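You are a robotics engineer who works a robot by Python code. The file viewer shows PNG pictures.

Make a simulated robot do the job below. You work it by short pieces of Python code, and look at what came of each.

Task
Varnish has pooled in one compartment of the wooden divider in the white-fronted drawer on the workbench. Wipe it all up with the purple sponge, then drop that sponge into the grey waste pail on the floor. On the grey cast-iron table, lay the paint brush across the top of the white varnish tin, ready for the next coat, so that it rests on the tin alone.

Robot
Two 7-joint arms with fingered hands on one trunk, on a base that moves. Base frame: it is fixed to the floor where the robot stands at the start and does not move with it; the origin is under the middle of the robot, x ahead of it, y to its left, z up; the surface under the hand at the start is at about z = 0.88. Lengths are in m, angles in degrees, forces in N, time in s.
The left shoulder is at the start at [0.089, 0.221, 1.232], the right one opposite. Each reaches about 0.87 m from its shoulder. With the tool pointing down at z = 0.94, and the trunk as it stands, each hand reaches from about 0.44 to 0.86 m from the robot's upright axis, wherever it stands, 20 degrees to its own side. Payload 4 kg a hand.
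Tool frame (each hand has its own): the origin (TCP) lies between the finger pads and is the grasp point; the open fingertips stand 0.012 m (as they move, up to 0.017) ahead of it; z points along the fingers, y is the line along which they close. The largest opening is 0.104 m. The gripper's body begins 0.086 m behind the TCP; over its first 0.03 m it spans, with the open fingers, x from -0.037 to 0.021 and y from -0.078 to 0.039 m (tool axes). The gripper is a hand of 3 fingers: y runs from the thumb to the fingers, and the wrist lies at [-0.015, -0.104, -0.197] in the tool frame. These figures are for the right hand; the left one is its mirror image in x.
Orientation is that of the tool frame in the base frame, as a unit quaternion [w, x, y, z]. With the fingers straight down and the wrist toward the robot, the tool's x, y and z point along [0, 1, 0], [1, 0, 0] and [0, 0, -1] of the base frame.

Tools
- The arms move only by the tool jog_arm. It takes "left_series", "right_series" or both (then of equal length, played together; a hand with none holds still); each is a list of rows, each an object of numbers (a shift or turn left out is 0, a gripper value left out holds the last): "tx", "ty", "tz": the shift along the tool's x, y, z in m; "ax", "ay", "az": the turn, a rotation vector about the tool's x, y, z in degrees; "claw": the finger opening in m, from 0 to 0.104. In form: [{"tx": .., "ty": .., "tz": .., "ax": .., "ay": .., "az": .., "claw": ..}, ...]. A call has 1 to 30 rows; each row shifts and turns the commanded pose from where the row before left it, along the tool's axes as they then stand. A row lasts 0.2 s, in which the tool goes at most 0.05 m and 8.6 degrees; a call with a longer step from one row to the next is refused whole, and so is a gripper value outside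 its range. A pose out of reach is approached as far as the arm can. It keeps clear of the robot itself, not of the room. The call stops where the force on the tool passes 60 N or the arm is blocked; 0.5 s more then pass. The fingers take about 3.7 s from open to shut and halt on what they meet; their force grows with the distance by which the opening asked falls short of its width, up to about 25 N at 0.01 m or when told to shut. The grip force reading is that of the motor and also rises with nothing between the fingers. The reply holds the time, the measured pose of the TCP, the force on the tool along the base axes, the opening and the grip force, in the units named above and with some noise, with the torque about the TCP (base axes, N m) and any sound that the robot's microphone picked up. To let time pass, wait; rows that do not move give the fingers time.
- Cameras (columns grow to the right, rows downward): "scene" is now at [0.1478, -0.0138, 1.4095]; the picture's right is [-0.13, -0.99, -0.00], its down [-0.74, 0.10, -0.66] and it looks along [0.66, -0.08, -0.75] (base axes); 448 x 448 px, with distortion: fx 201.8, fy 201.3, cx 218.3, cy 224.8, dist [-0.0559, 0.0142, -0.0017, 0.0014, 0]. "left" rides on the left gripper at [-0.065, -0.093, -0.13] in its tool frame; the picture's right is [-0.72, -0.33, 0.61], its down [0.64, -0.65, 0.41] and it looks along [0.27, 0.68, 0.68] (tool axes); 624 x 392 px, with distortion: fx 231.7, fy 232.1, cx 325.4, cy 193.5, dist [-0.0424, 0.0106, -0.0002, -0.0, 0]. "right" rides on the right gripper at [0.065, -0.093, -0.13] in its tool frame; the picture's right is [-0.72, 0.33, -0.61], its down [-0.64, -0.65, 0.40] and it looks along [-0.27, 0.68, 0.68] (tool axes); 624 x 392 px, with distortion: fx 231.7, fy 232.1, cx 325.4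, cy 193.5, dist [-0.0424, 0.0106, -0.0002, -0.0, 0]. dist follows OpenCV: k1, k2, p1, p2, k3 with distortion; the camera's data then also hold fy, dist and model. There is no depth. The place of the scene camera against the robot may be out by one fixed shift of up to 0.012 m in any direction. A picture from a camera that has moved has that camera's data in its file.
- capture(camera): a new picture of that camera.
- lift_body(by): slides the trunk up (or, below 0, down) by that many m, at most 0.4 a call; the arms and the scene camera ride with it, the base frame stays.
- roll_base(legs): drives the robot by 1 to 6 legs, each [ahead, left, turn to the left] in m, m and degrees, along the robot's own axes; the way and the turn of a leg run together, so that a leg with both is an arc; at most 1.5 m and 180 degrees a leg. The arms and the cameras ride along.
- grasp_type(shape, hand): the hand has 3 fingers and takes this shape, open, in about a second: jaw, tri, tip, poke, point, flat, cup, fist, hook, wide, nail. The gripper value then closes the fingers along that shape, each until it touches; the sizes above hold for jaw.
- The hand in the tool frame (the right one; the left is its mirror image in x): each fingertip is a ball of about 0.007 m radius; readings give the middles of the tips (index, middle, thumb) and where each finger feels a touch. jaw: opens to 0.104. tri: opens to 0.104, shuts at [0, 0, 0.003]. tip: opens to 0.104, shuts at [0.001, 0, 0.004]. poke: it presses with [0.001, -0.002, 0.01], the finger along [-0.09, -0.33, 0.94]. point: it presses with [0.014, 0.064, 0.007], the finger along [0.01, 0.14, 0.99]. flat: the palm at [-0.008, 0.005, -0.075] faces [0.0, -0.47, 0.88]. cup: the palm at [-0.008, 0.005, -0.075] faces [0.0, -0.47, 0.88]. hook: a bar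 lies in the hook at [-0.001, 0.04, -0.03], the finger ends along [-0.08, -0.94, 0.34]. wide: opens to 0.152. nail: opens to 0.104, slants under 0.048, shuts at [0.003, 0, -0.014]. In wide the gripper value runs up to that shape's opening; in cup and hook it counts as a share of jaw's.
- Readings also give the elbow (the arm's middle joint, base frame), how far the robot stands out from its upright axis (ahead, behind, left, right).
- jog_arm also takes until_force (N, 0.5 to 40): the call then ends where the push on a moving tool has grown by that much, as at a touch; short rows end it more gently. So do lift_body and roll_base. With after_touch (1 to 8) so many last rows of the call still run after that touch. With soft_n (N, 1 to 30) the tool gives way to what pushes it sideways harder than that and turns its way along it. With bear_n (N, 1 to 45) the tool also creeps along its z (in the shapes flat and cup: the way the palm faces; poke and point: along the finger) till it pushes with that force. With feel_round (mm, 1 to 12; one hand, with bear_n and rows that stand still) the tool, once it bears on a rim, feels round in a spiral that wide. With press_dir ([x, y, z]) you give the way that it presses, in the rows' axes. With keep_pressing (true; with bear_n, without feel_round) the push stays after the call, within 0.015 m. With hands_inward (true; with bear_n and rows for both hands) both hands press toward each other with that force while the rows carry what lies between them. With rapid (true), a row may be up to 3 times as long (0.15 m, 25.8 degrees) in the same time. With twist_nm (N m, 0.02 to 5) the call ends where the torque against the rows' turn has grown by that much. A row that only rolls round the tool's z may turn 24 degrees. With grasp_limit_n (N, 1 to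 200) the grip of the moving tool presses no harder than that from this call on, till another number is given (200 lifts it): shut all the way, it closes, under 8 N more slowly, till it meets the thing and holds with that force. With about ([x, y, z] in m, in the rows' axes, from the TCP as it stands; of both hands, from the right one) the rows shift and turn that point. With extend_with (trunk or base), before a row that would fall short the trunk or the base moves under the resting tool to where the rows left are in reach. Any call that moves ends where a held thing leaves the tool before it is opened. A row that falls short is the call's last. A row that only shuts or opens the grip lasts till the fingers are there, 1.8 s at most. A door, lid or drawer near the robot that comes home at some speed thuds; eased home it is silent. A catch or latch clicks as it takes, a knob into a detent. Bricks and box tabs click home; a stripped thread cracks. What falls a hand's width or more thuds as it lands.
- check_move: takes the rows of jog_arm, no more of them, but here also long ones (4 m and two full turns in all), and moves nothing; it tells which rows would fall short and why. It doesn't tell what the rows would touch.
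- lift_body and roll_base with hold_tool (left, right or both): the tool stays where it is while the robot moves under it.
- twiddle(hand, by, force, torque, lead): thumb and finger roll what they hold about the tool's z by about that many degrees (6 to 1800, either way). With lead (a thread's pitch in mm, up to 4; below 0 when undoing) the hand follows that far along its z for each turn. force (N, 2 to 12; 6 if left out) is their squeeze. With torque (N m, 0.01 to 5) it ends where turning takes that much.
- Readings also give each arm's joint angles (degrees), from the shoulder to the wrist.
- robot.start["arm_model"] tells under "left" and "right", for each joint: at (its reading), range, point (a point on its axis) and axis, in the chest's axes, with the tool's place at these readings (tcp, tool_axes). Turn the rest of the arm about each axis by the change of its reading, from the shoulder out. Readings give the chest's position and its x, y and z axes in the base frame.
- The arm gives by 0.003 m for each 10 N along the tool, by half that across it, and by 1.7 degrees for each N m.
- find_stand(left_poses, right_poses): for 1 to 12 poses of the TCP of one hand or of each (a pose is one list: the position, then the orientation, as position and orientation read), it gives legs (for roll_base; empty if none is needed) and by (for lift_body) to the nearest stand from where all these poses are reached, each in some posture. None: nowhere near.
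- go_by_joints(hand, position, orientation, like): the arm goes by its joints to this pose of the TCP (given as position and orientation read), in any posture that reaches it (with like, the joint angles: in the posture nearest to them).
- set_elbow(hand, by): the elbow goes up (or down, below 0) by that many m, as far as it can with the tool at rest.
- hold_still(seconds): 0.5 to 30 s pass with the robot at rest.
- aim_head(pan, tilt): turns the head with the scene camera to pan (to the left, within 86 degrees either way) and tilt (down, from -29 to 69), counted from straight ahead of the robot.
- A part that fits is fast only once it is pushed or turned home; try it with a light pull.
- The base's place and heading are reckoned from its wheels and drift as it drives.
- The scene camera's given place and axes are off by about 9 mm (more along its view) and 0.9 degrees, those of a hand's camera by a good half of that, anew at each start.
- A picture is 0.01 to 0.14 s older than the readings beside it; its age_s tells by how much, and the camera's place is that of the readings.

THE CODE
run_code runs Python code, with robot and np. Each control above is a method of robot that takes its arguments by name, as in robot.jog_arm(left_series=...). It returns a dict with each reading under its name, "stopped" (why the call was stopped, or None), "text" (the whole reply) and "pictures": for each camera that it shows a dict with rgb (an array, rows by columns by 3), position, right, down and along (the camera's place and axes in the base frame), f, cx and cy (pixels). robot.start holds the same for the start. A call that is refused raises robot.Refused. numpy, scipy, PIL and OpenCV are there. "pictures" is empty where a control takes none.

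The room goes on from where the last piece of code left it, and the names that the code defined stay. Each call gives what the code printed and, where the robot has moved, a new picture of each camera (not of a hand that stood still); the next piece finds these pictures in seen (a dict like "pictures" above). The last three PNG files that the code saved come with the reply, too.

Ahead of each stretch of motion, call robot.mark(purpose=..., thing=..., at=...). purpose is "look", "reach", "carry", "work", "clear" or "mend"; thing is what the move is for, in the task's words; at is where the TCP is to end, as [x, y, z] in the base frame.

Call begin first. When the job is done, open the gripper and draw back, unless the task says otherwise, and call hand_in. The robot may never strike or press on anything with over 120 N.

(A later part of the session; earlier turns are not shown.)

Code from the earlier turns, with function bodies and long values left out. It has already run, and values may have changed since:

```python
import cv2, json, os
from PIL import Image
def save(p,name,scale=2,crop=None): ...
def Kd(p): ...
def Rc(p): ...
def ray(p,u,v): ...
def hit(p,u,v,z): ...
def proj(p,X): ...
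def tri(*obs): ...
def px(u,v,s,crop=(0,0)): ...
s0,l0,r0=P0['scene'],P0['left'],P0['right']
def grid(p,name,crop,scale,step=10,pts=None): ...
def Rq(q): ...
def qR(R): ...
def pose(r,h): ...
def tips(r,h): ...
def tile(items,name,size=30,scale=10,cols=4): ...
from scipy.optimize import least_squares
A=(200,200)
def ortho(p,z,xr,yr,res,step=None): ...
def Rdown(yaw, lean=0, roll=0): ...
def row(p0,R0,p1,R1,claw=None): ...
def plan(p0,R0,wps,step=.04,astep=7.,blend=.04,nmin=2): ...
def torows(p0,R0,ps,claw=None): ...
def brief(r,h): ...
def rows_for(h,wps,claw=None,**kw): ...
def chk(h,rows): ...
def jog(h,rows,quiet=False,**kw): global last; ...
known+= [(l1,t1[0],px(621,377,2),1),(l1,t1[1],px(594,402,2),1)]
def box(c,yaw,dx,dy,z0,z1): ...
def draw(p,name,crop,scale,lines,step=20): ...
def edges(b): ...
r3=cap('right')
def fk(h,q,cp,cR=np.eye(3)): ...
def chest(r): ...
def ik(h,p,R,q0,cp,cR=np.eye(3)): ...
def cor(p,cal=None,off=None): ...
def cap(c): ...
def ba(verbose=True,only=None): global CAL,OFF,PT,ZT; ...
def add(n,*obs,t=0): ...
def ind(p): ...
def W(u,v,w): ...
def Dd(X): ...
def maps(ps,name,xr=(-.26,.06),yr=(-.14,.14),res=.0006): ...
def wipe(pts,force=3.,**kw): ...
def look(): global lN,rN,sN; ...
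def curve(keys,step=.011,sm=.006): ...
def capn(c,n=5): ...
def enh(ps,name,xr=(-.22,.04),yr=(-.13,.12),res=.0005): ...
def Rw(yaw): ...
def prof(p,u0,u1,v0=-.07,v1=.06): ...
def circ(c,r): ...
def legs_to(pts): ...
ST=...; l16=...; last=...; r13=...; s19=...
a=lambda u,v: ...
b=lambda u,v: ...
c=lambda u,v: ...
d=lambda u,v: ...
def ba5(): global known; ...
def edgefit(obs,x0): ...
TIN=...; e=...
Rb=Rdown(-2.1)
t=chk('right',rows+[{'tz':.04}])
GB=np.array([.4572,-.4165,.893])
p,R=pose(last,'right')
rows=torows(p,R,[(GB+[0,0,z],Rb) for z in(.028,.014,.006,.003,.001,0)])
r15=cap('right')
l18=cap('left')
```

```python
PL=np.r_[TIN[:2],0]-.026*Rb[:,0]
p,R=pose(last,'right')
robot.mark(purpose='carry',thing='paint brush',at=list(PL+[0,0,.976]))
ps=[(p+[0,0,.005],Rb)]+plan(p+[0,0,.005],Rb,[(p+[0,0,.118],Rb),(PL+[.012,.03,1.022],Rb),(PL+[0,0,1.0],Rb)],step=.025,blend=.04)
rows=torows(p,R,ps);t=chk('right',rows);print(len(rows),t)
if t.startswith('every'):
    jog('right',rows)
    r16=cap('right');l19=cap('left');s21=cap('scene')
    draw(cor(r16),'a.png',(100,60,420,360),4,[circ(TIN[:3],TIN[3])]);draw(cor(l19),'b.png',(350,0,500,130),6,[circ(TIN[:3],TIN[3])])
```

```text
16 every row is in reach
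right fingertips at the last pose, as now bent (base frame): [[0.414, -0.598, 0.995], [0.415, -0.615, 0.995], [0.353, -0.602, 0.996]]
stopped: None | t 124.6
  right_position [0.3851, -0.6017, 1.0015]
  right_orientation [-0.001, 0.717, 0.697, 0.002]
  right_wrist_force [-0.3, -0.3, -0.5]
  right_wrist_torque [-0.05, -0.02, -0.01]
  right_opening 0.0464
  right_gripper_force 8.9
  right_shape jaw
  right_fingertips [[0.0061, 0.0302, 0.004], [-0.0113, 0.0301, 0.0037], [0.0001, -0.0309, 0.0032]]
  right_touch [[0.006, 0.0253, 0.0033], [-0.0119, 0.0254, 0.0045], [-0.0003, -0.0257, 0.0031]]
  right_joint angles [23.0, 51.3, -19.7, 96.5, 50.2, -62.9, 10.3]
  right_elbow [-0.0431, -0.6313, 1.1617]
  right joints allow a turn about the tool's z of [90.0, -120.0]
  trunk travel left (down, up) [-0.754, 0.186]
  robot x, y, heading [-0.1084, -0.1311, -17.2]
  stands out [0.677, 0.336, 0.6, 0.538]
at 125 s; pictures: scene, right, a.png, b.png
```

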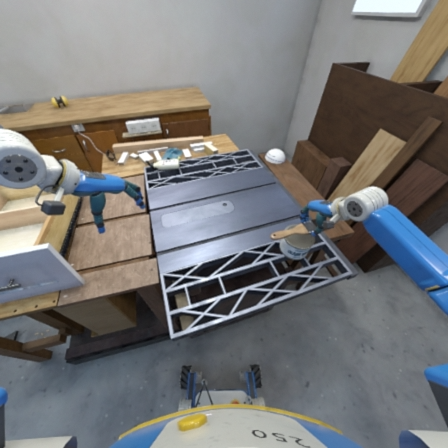

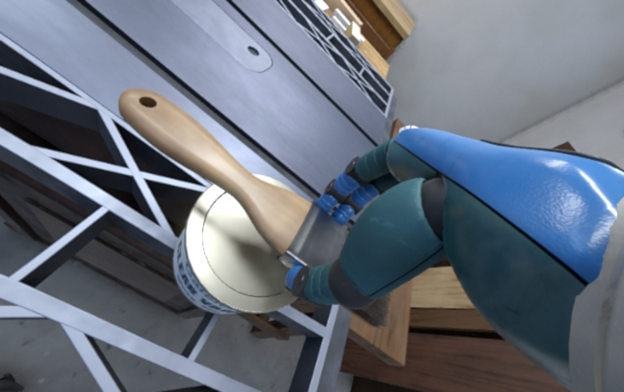

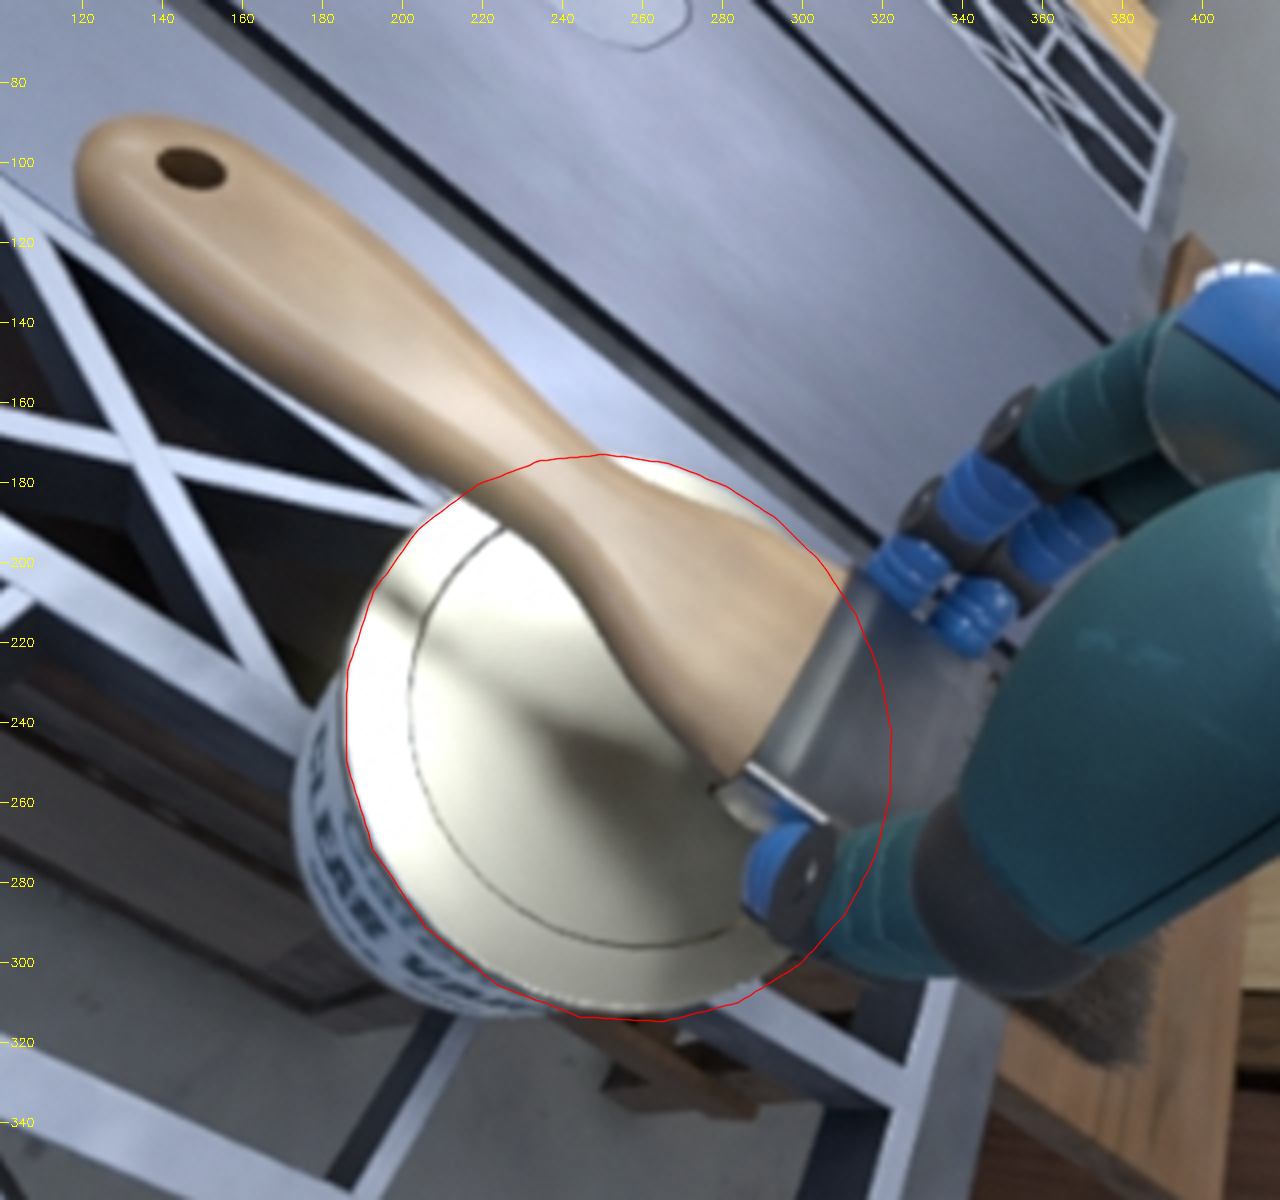

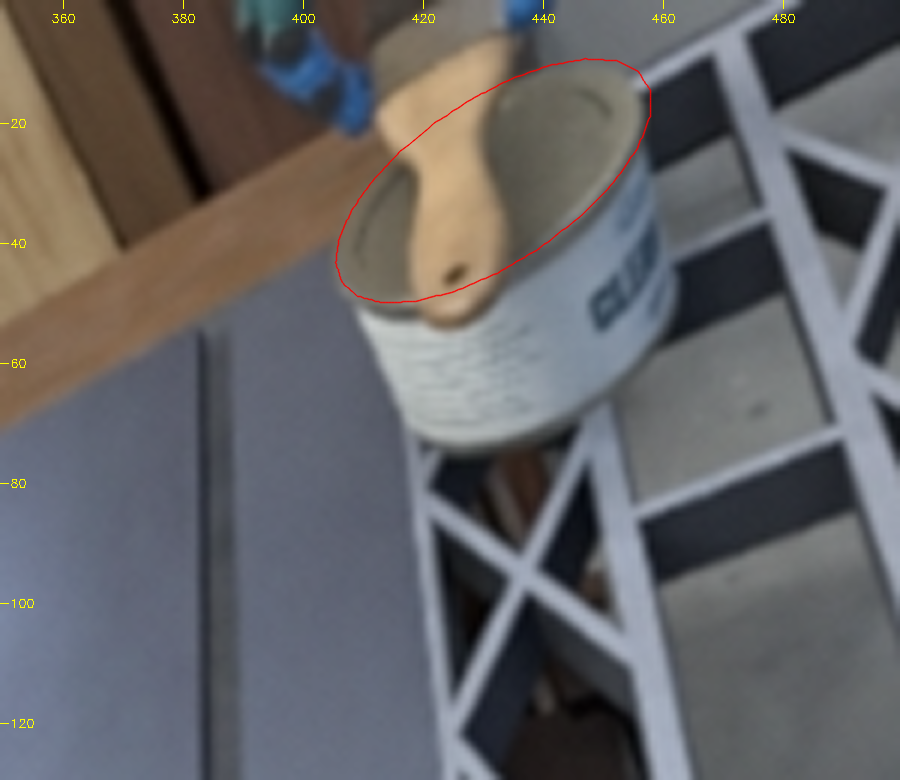

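```python
p,R=pose(last,'right');PL=np.array([.3852,-.6025,0])
robot.mark(purpose='carry',thing='paint brush',at=list(PL+[0,0,.972]))
rows=torows(p,R,[(PL+[0,0,z],Rb) for z in(.99,.981,.977,.975,.974,.973,.972,.971,.970,.969,.968,.967)])
jog('right',rows,until_force=2.)
r17=cap('right');l20=cap('left');s22=cap('scene')
draw(cor(r17),'a.png',(100,60,420,360),4,[circ(TIN[:3],TIN[3])]);grid(l20,'b.png',(350,0,500,130),6);grid(s22,'c.png',(255,185,365,275),9)
```

```text
stopped: stopped in row 8 (right hand): the force on the tool changed by as much as was asked; the commanded pose now lies on the row's line, as far along as the tool got | t 127.1
  right_position [0.3842, -0.6024, 0.9725]
  right_orientation [0.0, 0.721, 0.693, -0.003]
  right_wrist_force [-0.1, 0.2, -0.7]
  right_wrist_torque [-0.02, 0.01, 0.04]
  right_opening 0.0464
  right_gripper_force 9.6
  right_shape jaw
  right_fingertips [[0.0061, 0.0302, 0.004], [-0.0113, 0.0301, 0.0037], [0.0001, -0.0309, 0.0032]]
  right_touch [[0.0053, 0.0249, 0.0038], [-0.0106, 0.0258, 0.0043], [0.0001, -0.0253, 0.0031]]
  right_joint angles [21.9, 49.6, -21.1, 94.1, 47.8, -60.1, 9.8]
  right_elbow [-0.045, -0.6234, 1.1532]
  right joints allow a turn about the tool's z of [180.0, -110.0]
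  trunk travel left (down, up) [-0.754, 0.186]
  robot x, y, heading [-0.1084, -0.1311, -17.2]
  stands out [0.677, 0.336, 0.6, 0.531]
  stopped in row 8 (right hand) the force on the tool changed by as much as was asked; the commanded pose now lies on the row's line, as far along as the tool got
at 127 s; pictures: scene, right, a.png, b.png, c.png
```

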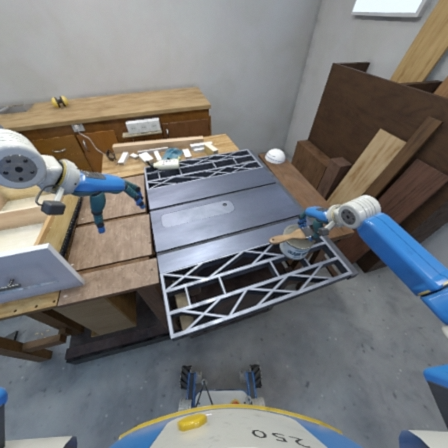

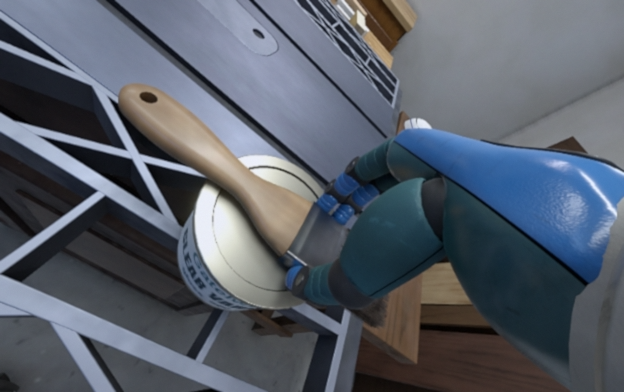

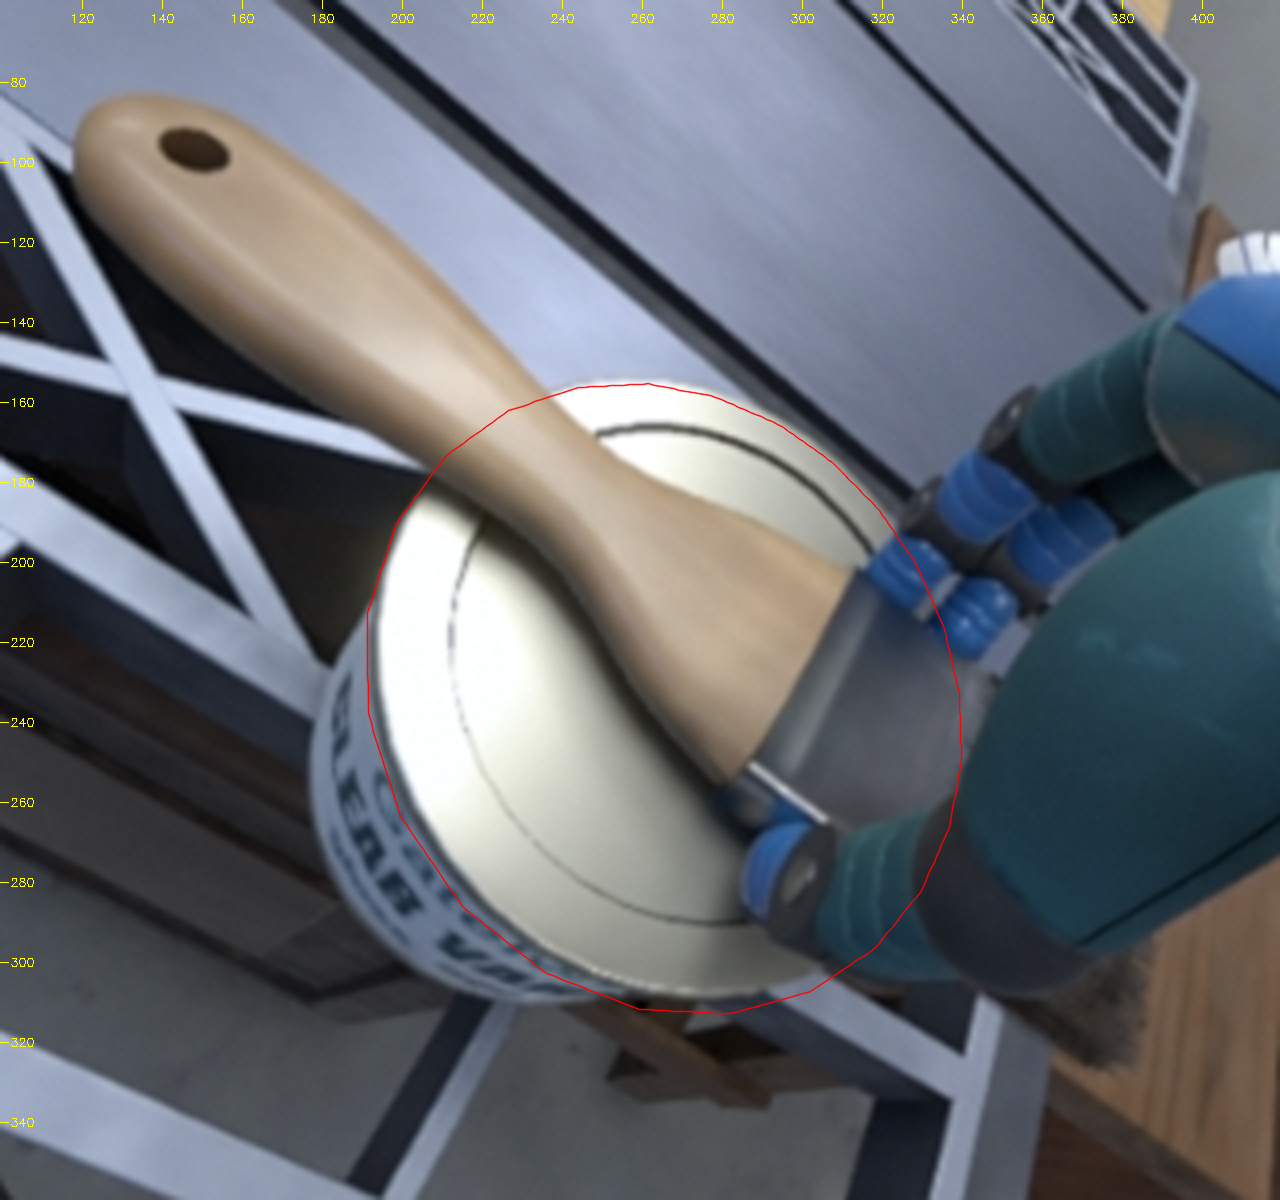

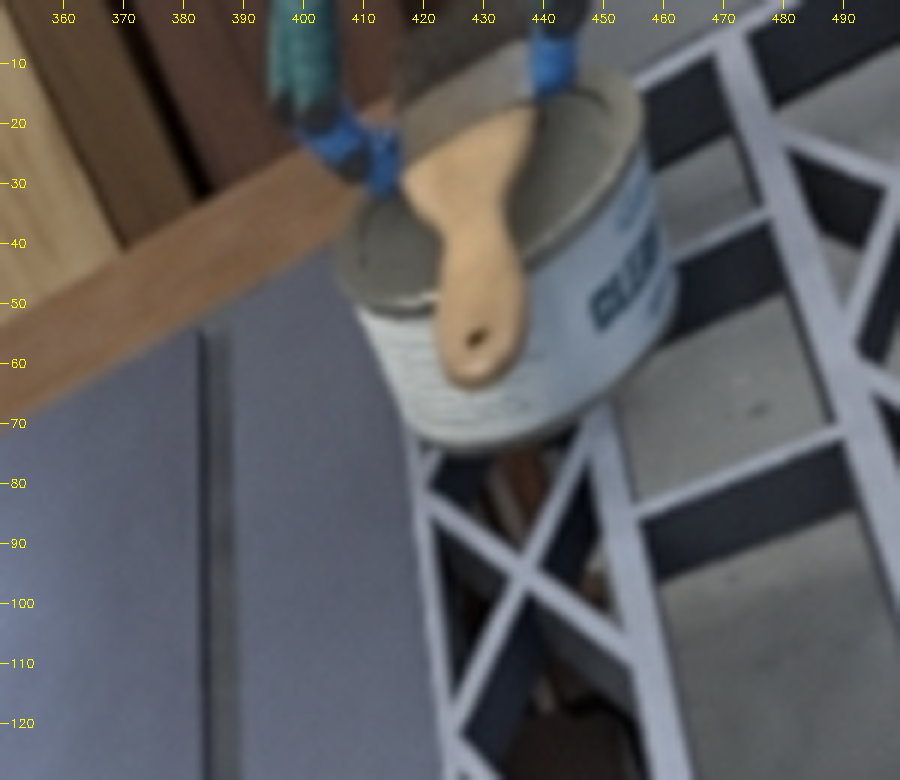

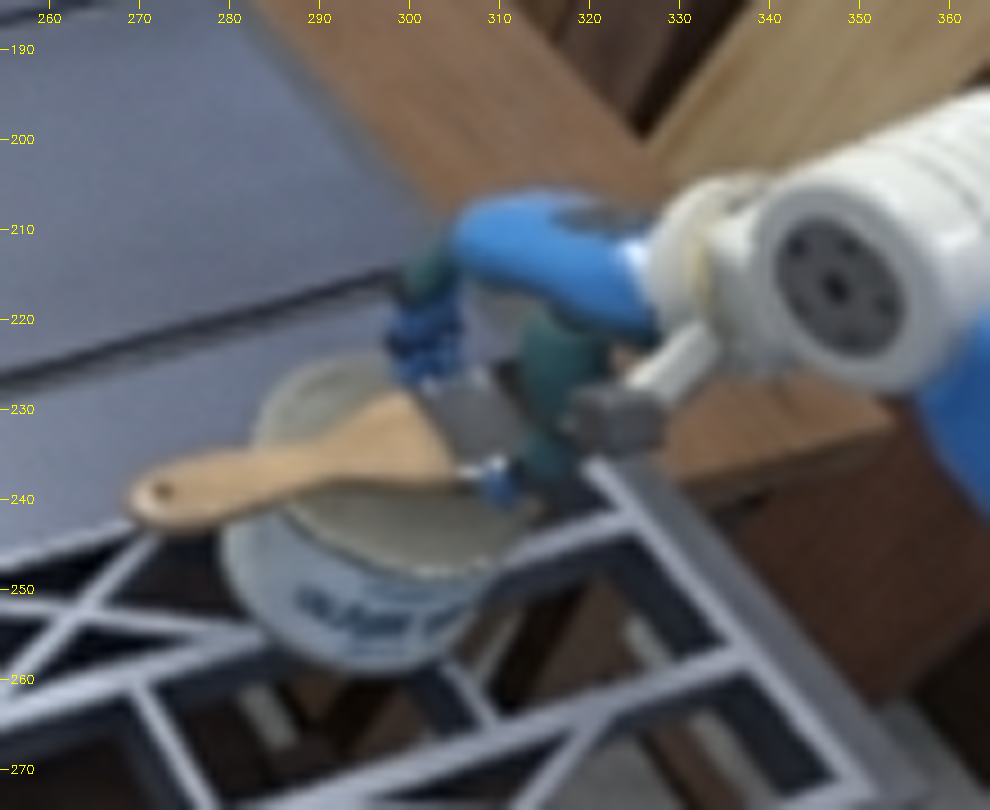

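```python
p,R=pose(last,'right');goal=np.array([.31,-.63,1.13])
robot.mark(purpose='clear',thing='paint brush',at=list(goal))
jog('right',[{'claw':.068}])
if last['right_opening']>.062:
    rows=rows_for('right',[(p+[0,0,.08],Rb),(goal,Rdown(-10))],step=.028,blend=.04)
    for x in rows[3:]: x['claw']=.1
    t=chk('right',rows);print(t)
    if t.startswith('every'): jog('right',rows)
r18=cap('right');l21=cap('left');s23=cap('scene')
import time;time.sleep(2.5)
r19=cap('right')
print('change',np.abs(cv2.GaussianBlur(r18['rgb'],(5,5),0).astype(int)-cv2.GaussianBlur(r19['rgb'],(5,5),0)).max())
grid(r19,'a.png',(60,60,340,300),4,20);grid(l21,'b.png',(350,0,500,130),6);grid(s23,'c.png',(255,185,365,275),9)
```

```text
stopped: None | t 128.2
  right_position [0.3833, -0.6037, 0.9721]
  right_orientation [0.0, 0.721, 0.693, -0.003]
  right_wrist_force [-0.1, 0.3, 0.4]
  right_mean force [-0.21, 0.24, 0.2]
  right_wrist_torque [-0.01, 0.0, -0.03]
  right_opening 0.0678
  right_gripper_force 0.0
  right_shape jaw
  right_fingertips [[0.0072, 0.0409, 0.0041], [-0.011, 0.041, 0.0045], [-0.0009, -0.0416, 0.0029]]
  right_joint angles [21.8, 49.6, -21.0, 94.0, 47.9, -60.0, 9.7]
  right_elbow [-0.045, -0.6234, 1.1532]
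  right joints allow a turn about the tool's z of [180.0, -110.0]
  trunk travel left (down, up) [-0.754, 0.186]
  robot x, y, heading [-0.1084, -0.1311, -17.2]
  stands out [0.683, 0.336, 0.6, 0.531]
every row is in reach
right fingertips at the last pose, as now bent (base frame): [[0.352, -0.632, 1.125], [0.349, -0.649, 1.125], [0.269, -0.624, 1.126]]
stopped: None | t 130.5
  right_position [0.3084, -0.6307, 1.1287]
  right_orientation [0.003, 0.766, 0.642, 0.003]
  right_wrist_force [-0.4, 0.2, 0.2]
  right_wrist_torque [-0.02, 0.0, 0.02]
  right_opening 0.0972
  right_gripper_force 0.1
  right_shape jaw
  right_fingertips [[0.0064, 0.0565, 0.0027], [-0.0109, 0.057, 0.0035], [0.0004, -0.0587, 0.0026]]
  right_joint angles [16.0, 65.7, -3.1, 114.4, 59.4, -76.0, 22.2]
  right_elbow [-0.0971, -0.6673, 1.2225]
  right joints allow a turn about the tool's z of [140.0, -190.0]
  trunk travel left (down, up) [-0.754, 0.186]
  robot x, y, heading [-0.1084, -0.1311, -17.2]
  stands out [0.622, 0.336, 0.6, 0.59]
change 20
at 130 s; pictures: scene, right, a.png, b.png, c.png
```

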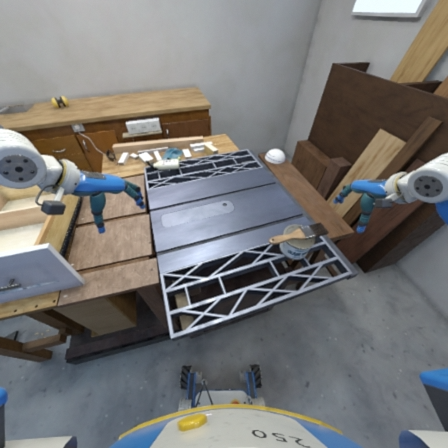

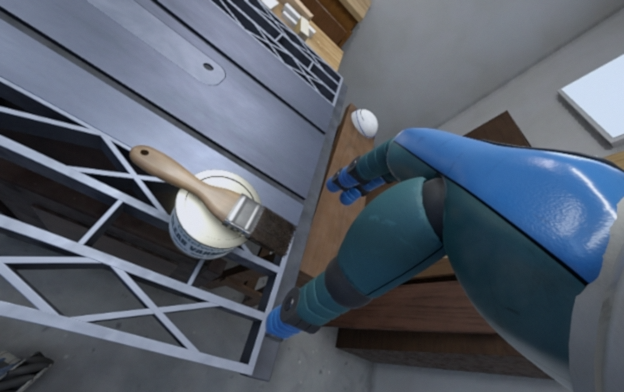

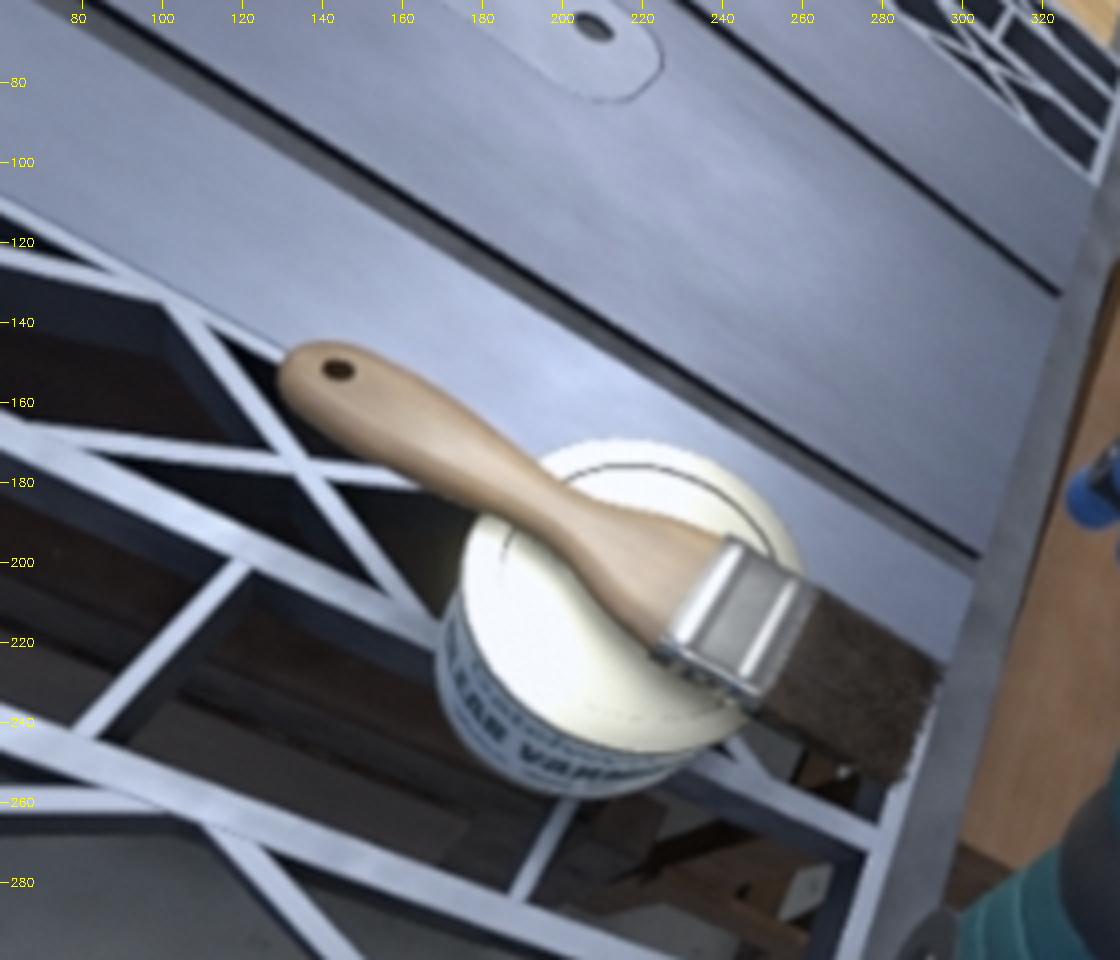

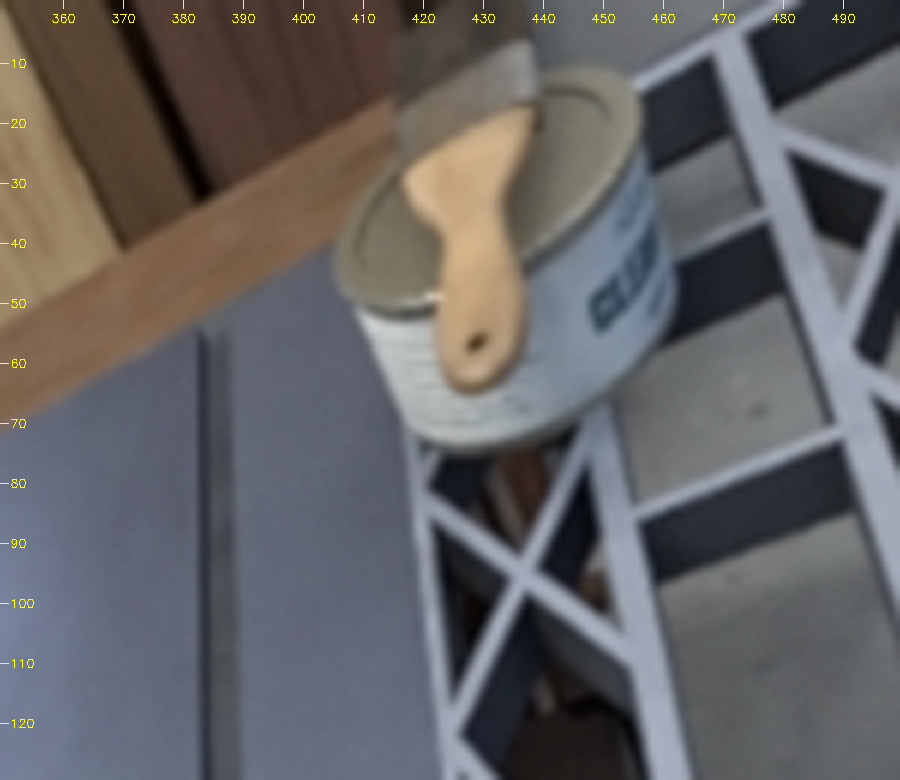

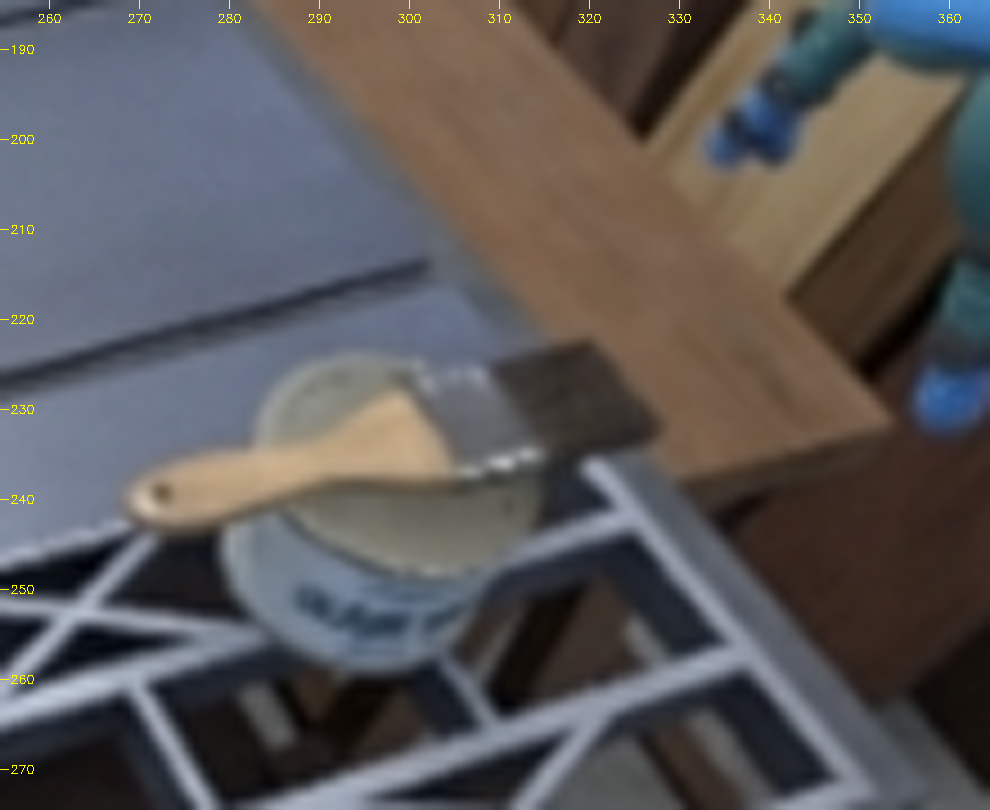

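```python
print('handle hole',tri((cor(r19),*px(338,370,4,(60,60))),(cor(l21),*px(476,342,6,(350,0))),(cor(s23),*px(162,492,9,(255,185)))))
print('bristle tip',tri((cor(r19),*px(946,668,4,(60,60))),(cor(s23),*px(592,339,9,(255,185)))))
print('tin',TIN,'table',ZT)
```

```text
handle hole (array([ 0.3916, -0.4712,  0.9712]), [0.0017, 0.0014, 0.0018])
bristle tip (array([ 0.4064, -0.6808,  0.9731]), [0.0007, 0.0007])
tin [ 0.3853 -0.5777  0.9579  0.0571] table 0.8788194448614146
at 130 s; pictures: none, as the robot has not moved
```

Request:
hand_in()

```text
Handed in.
```

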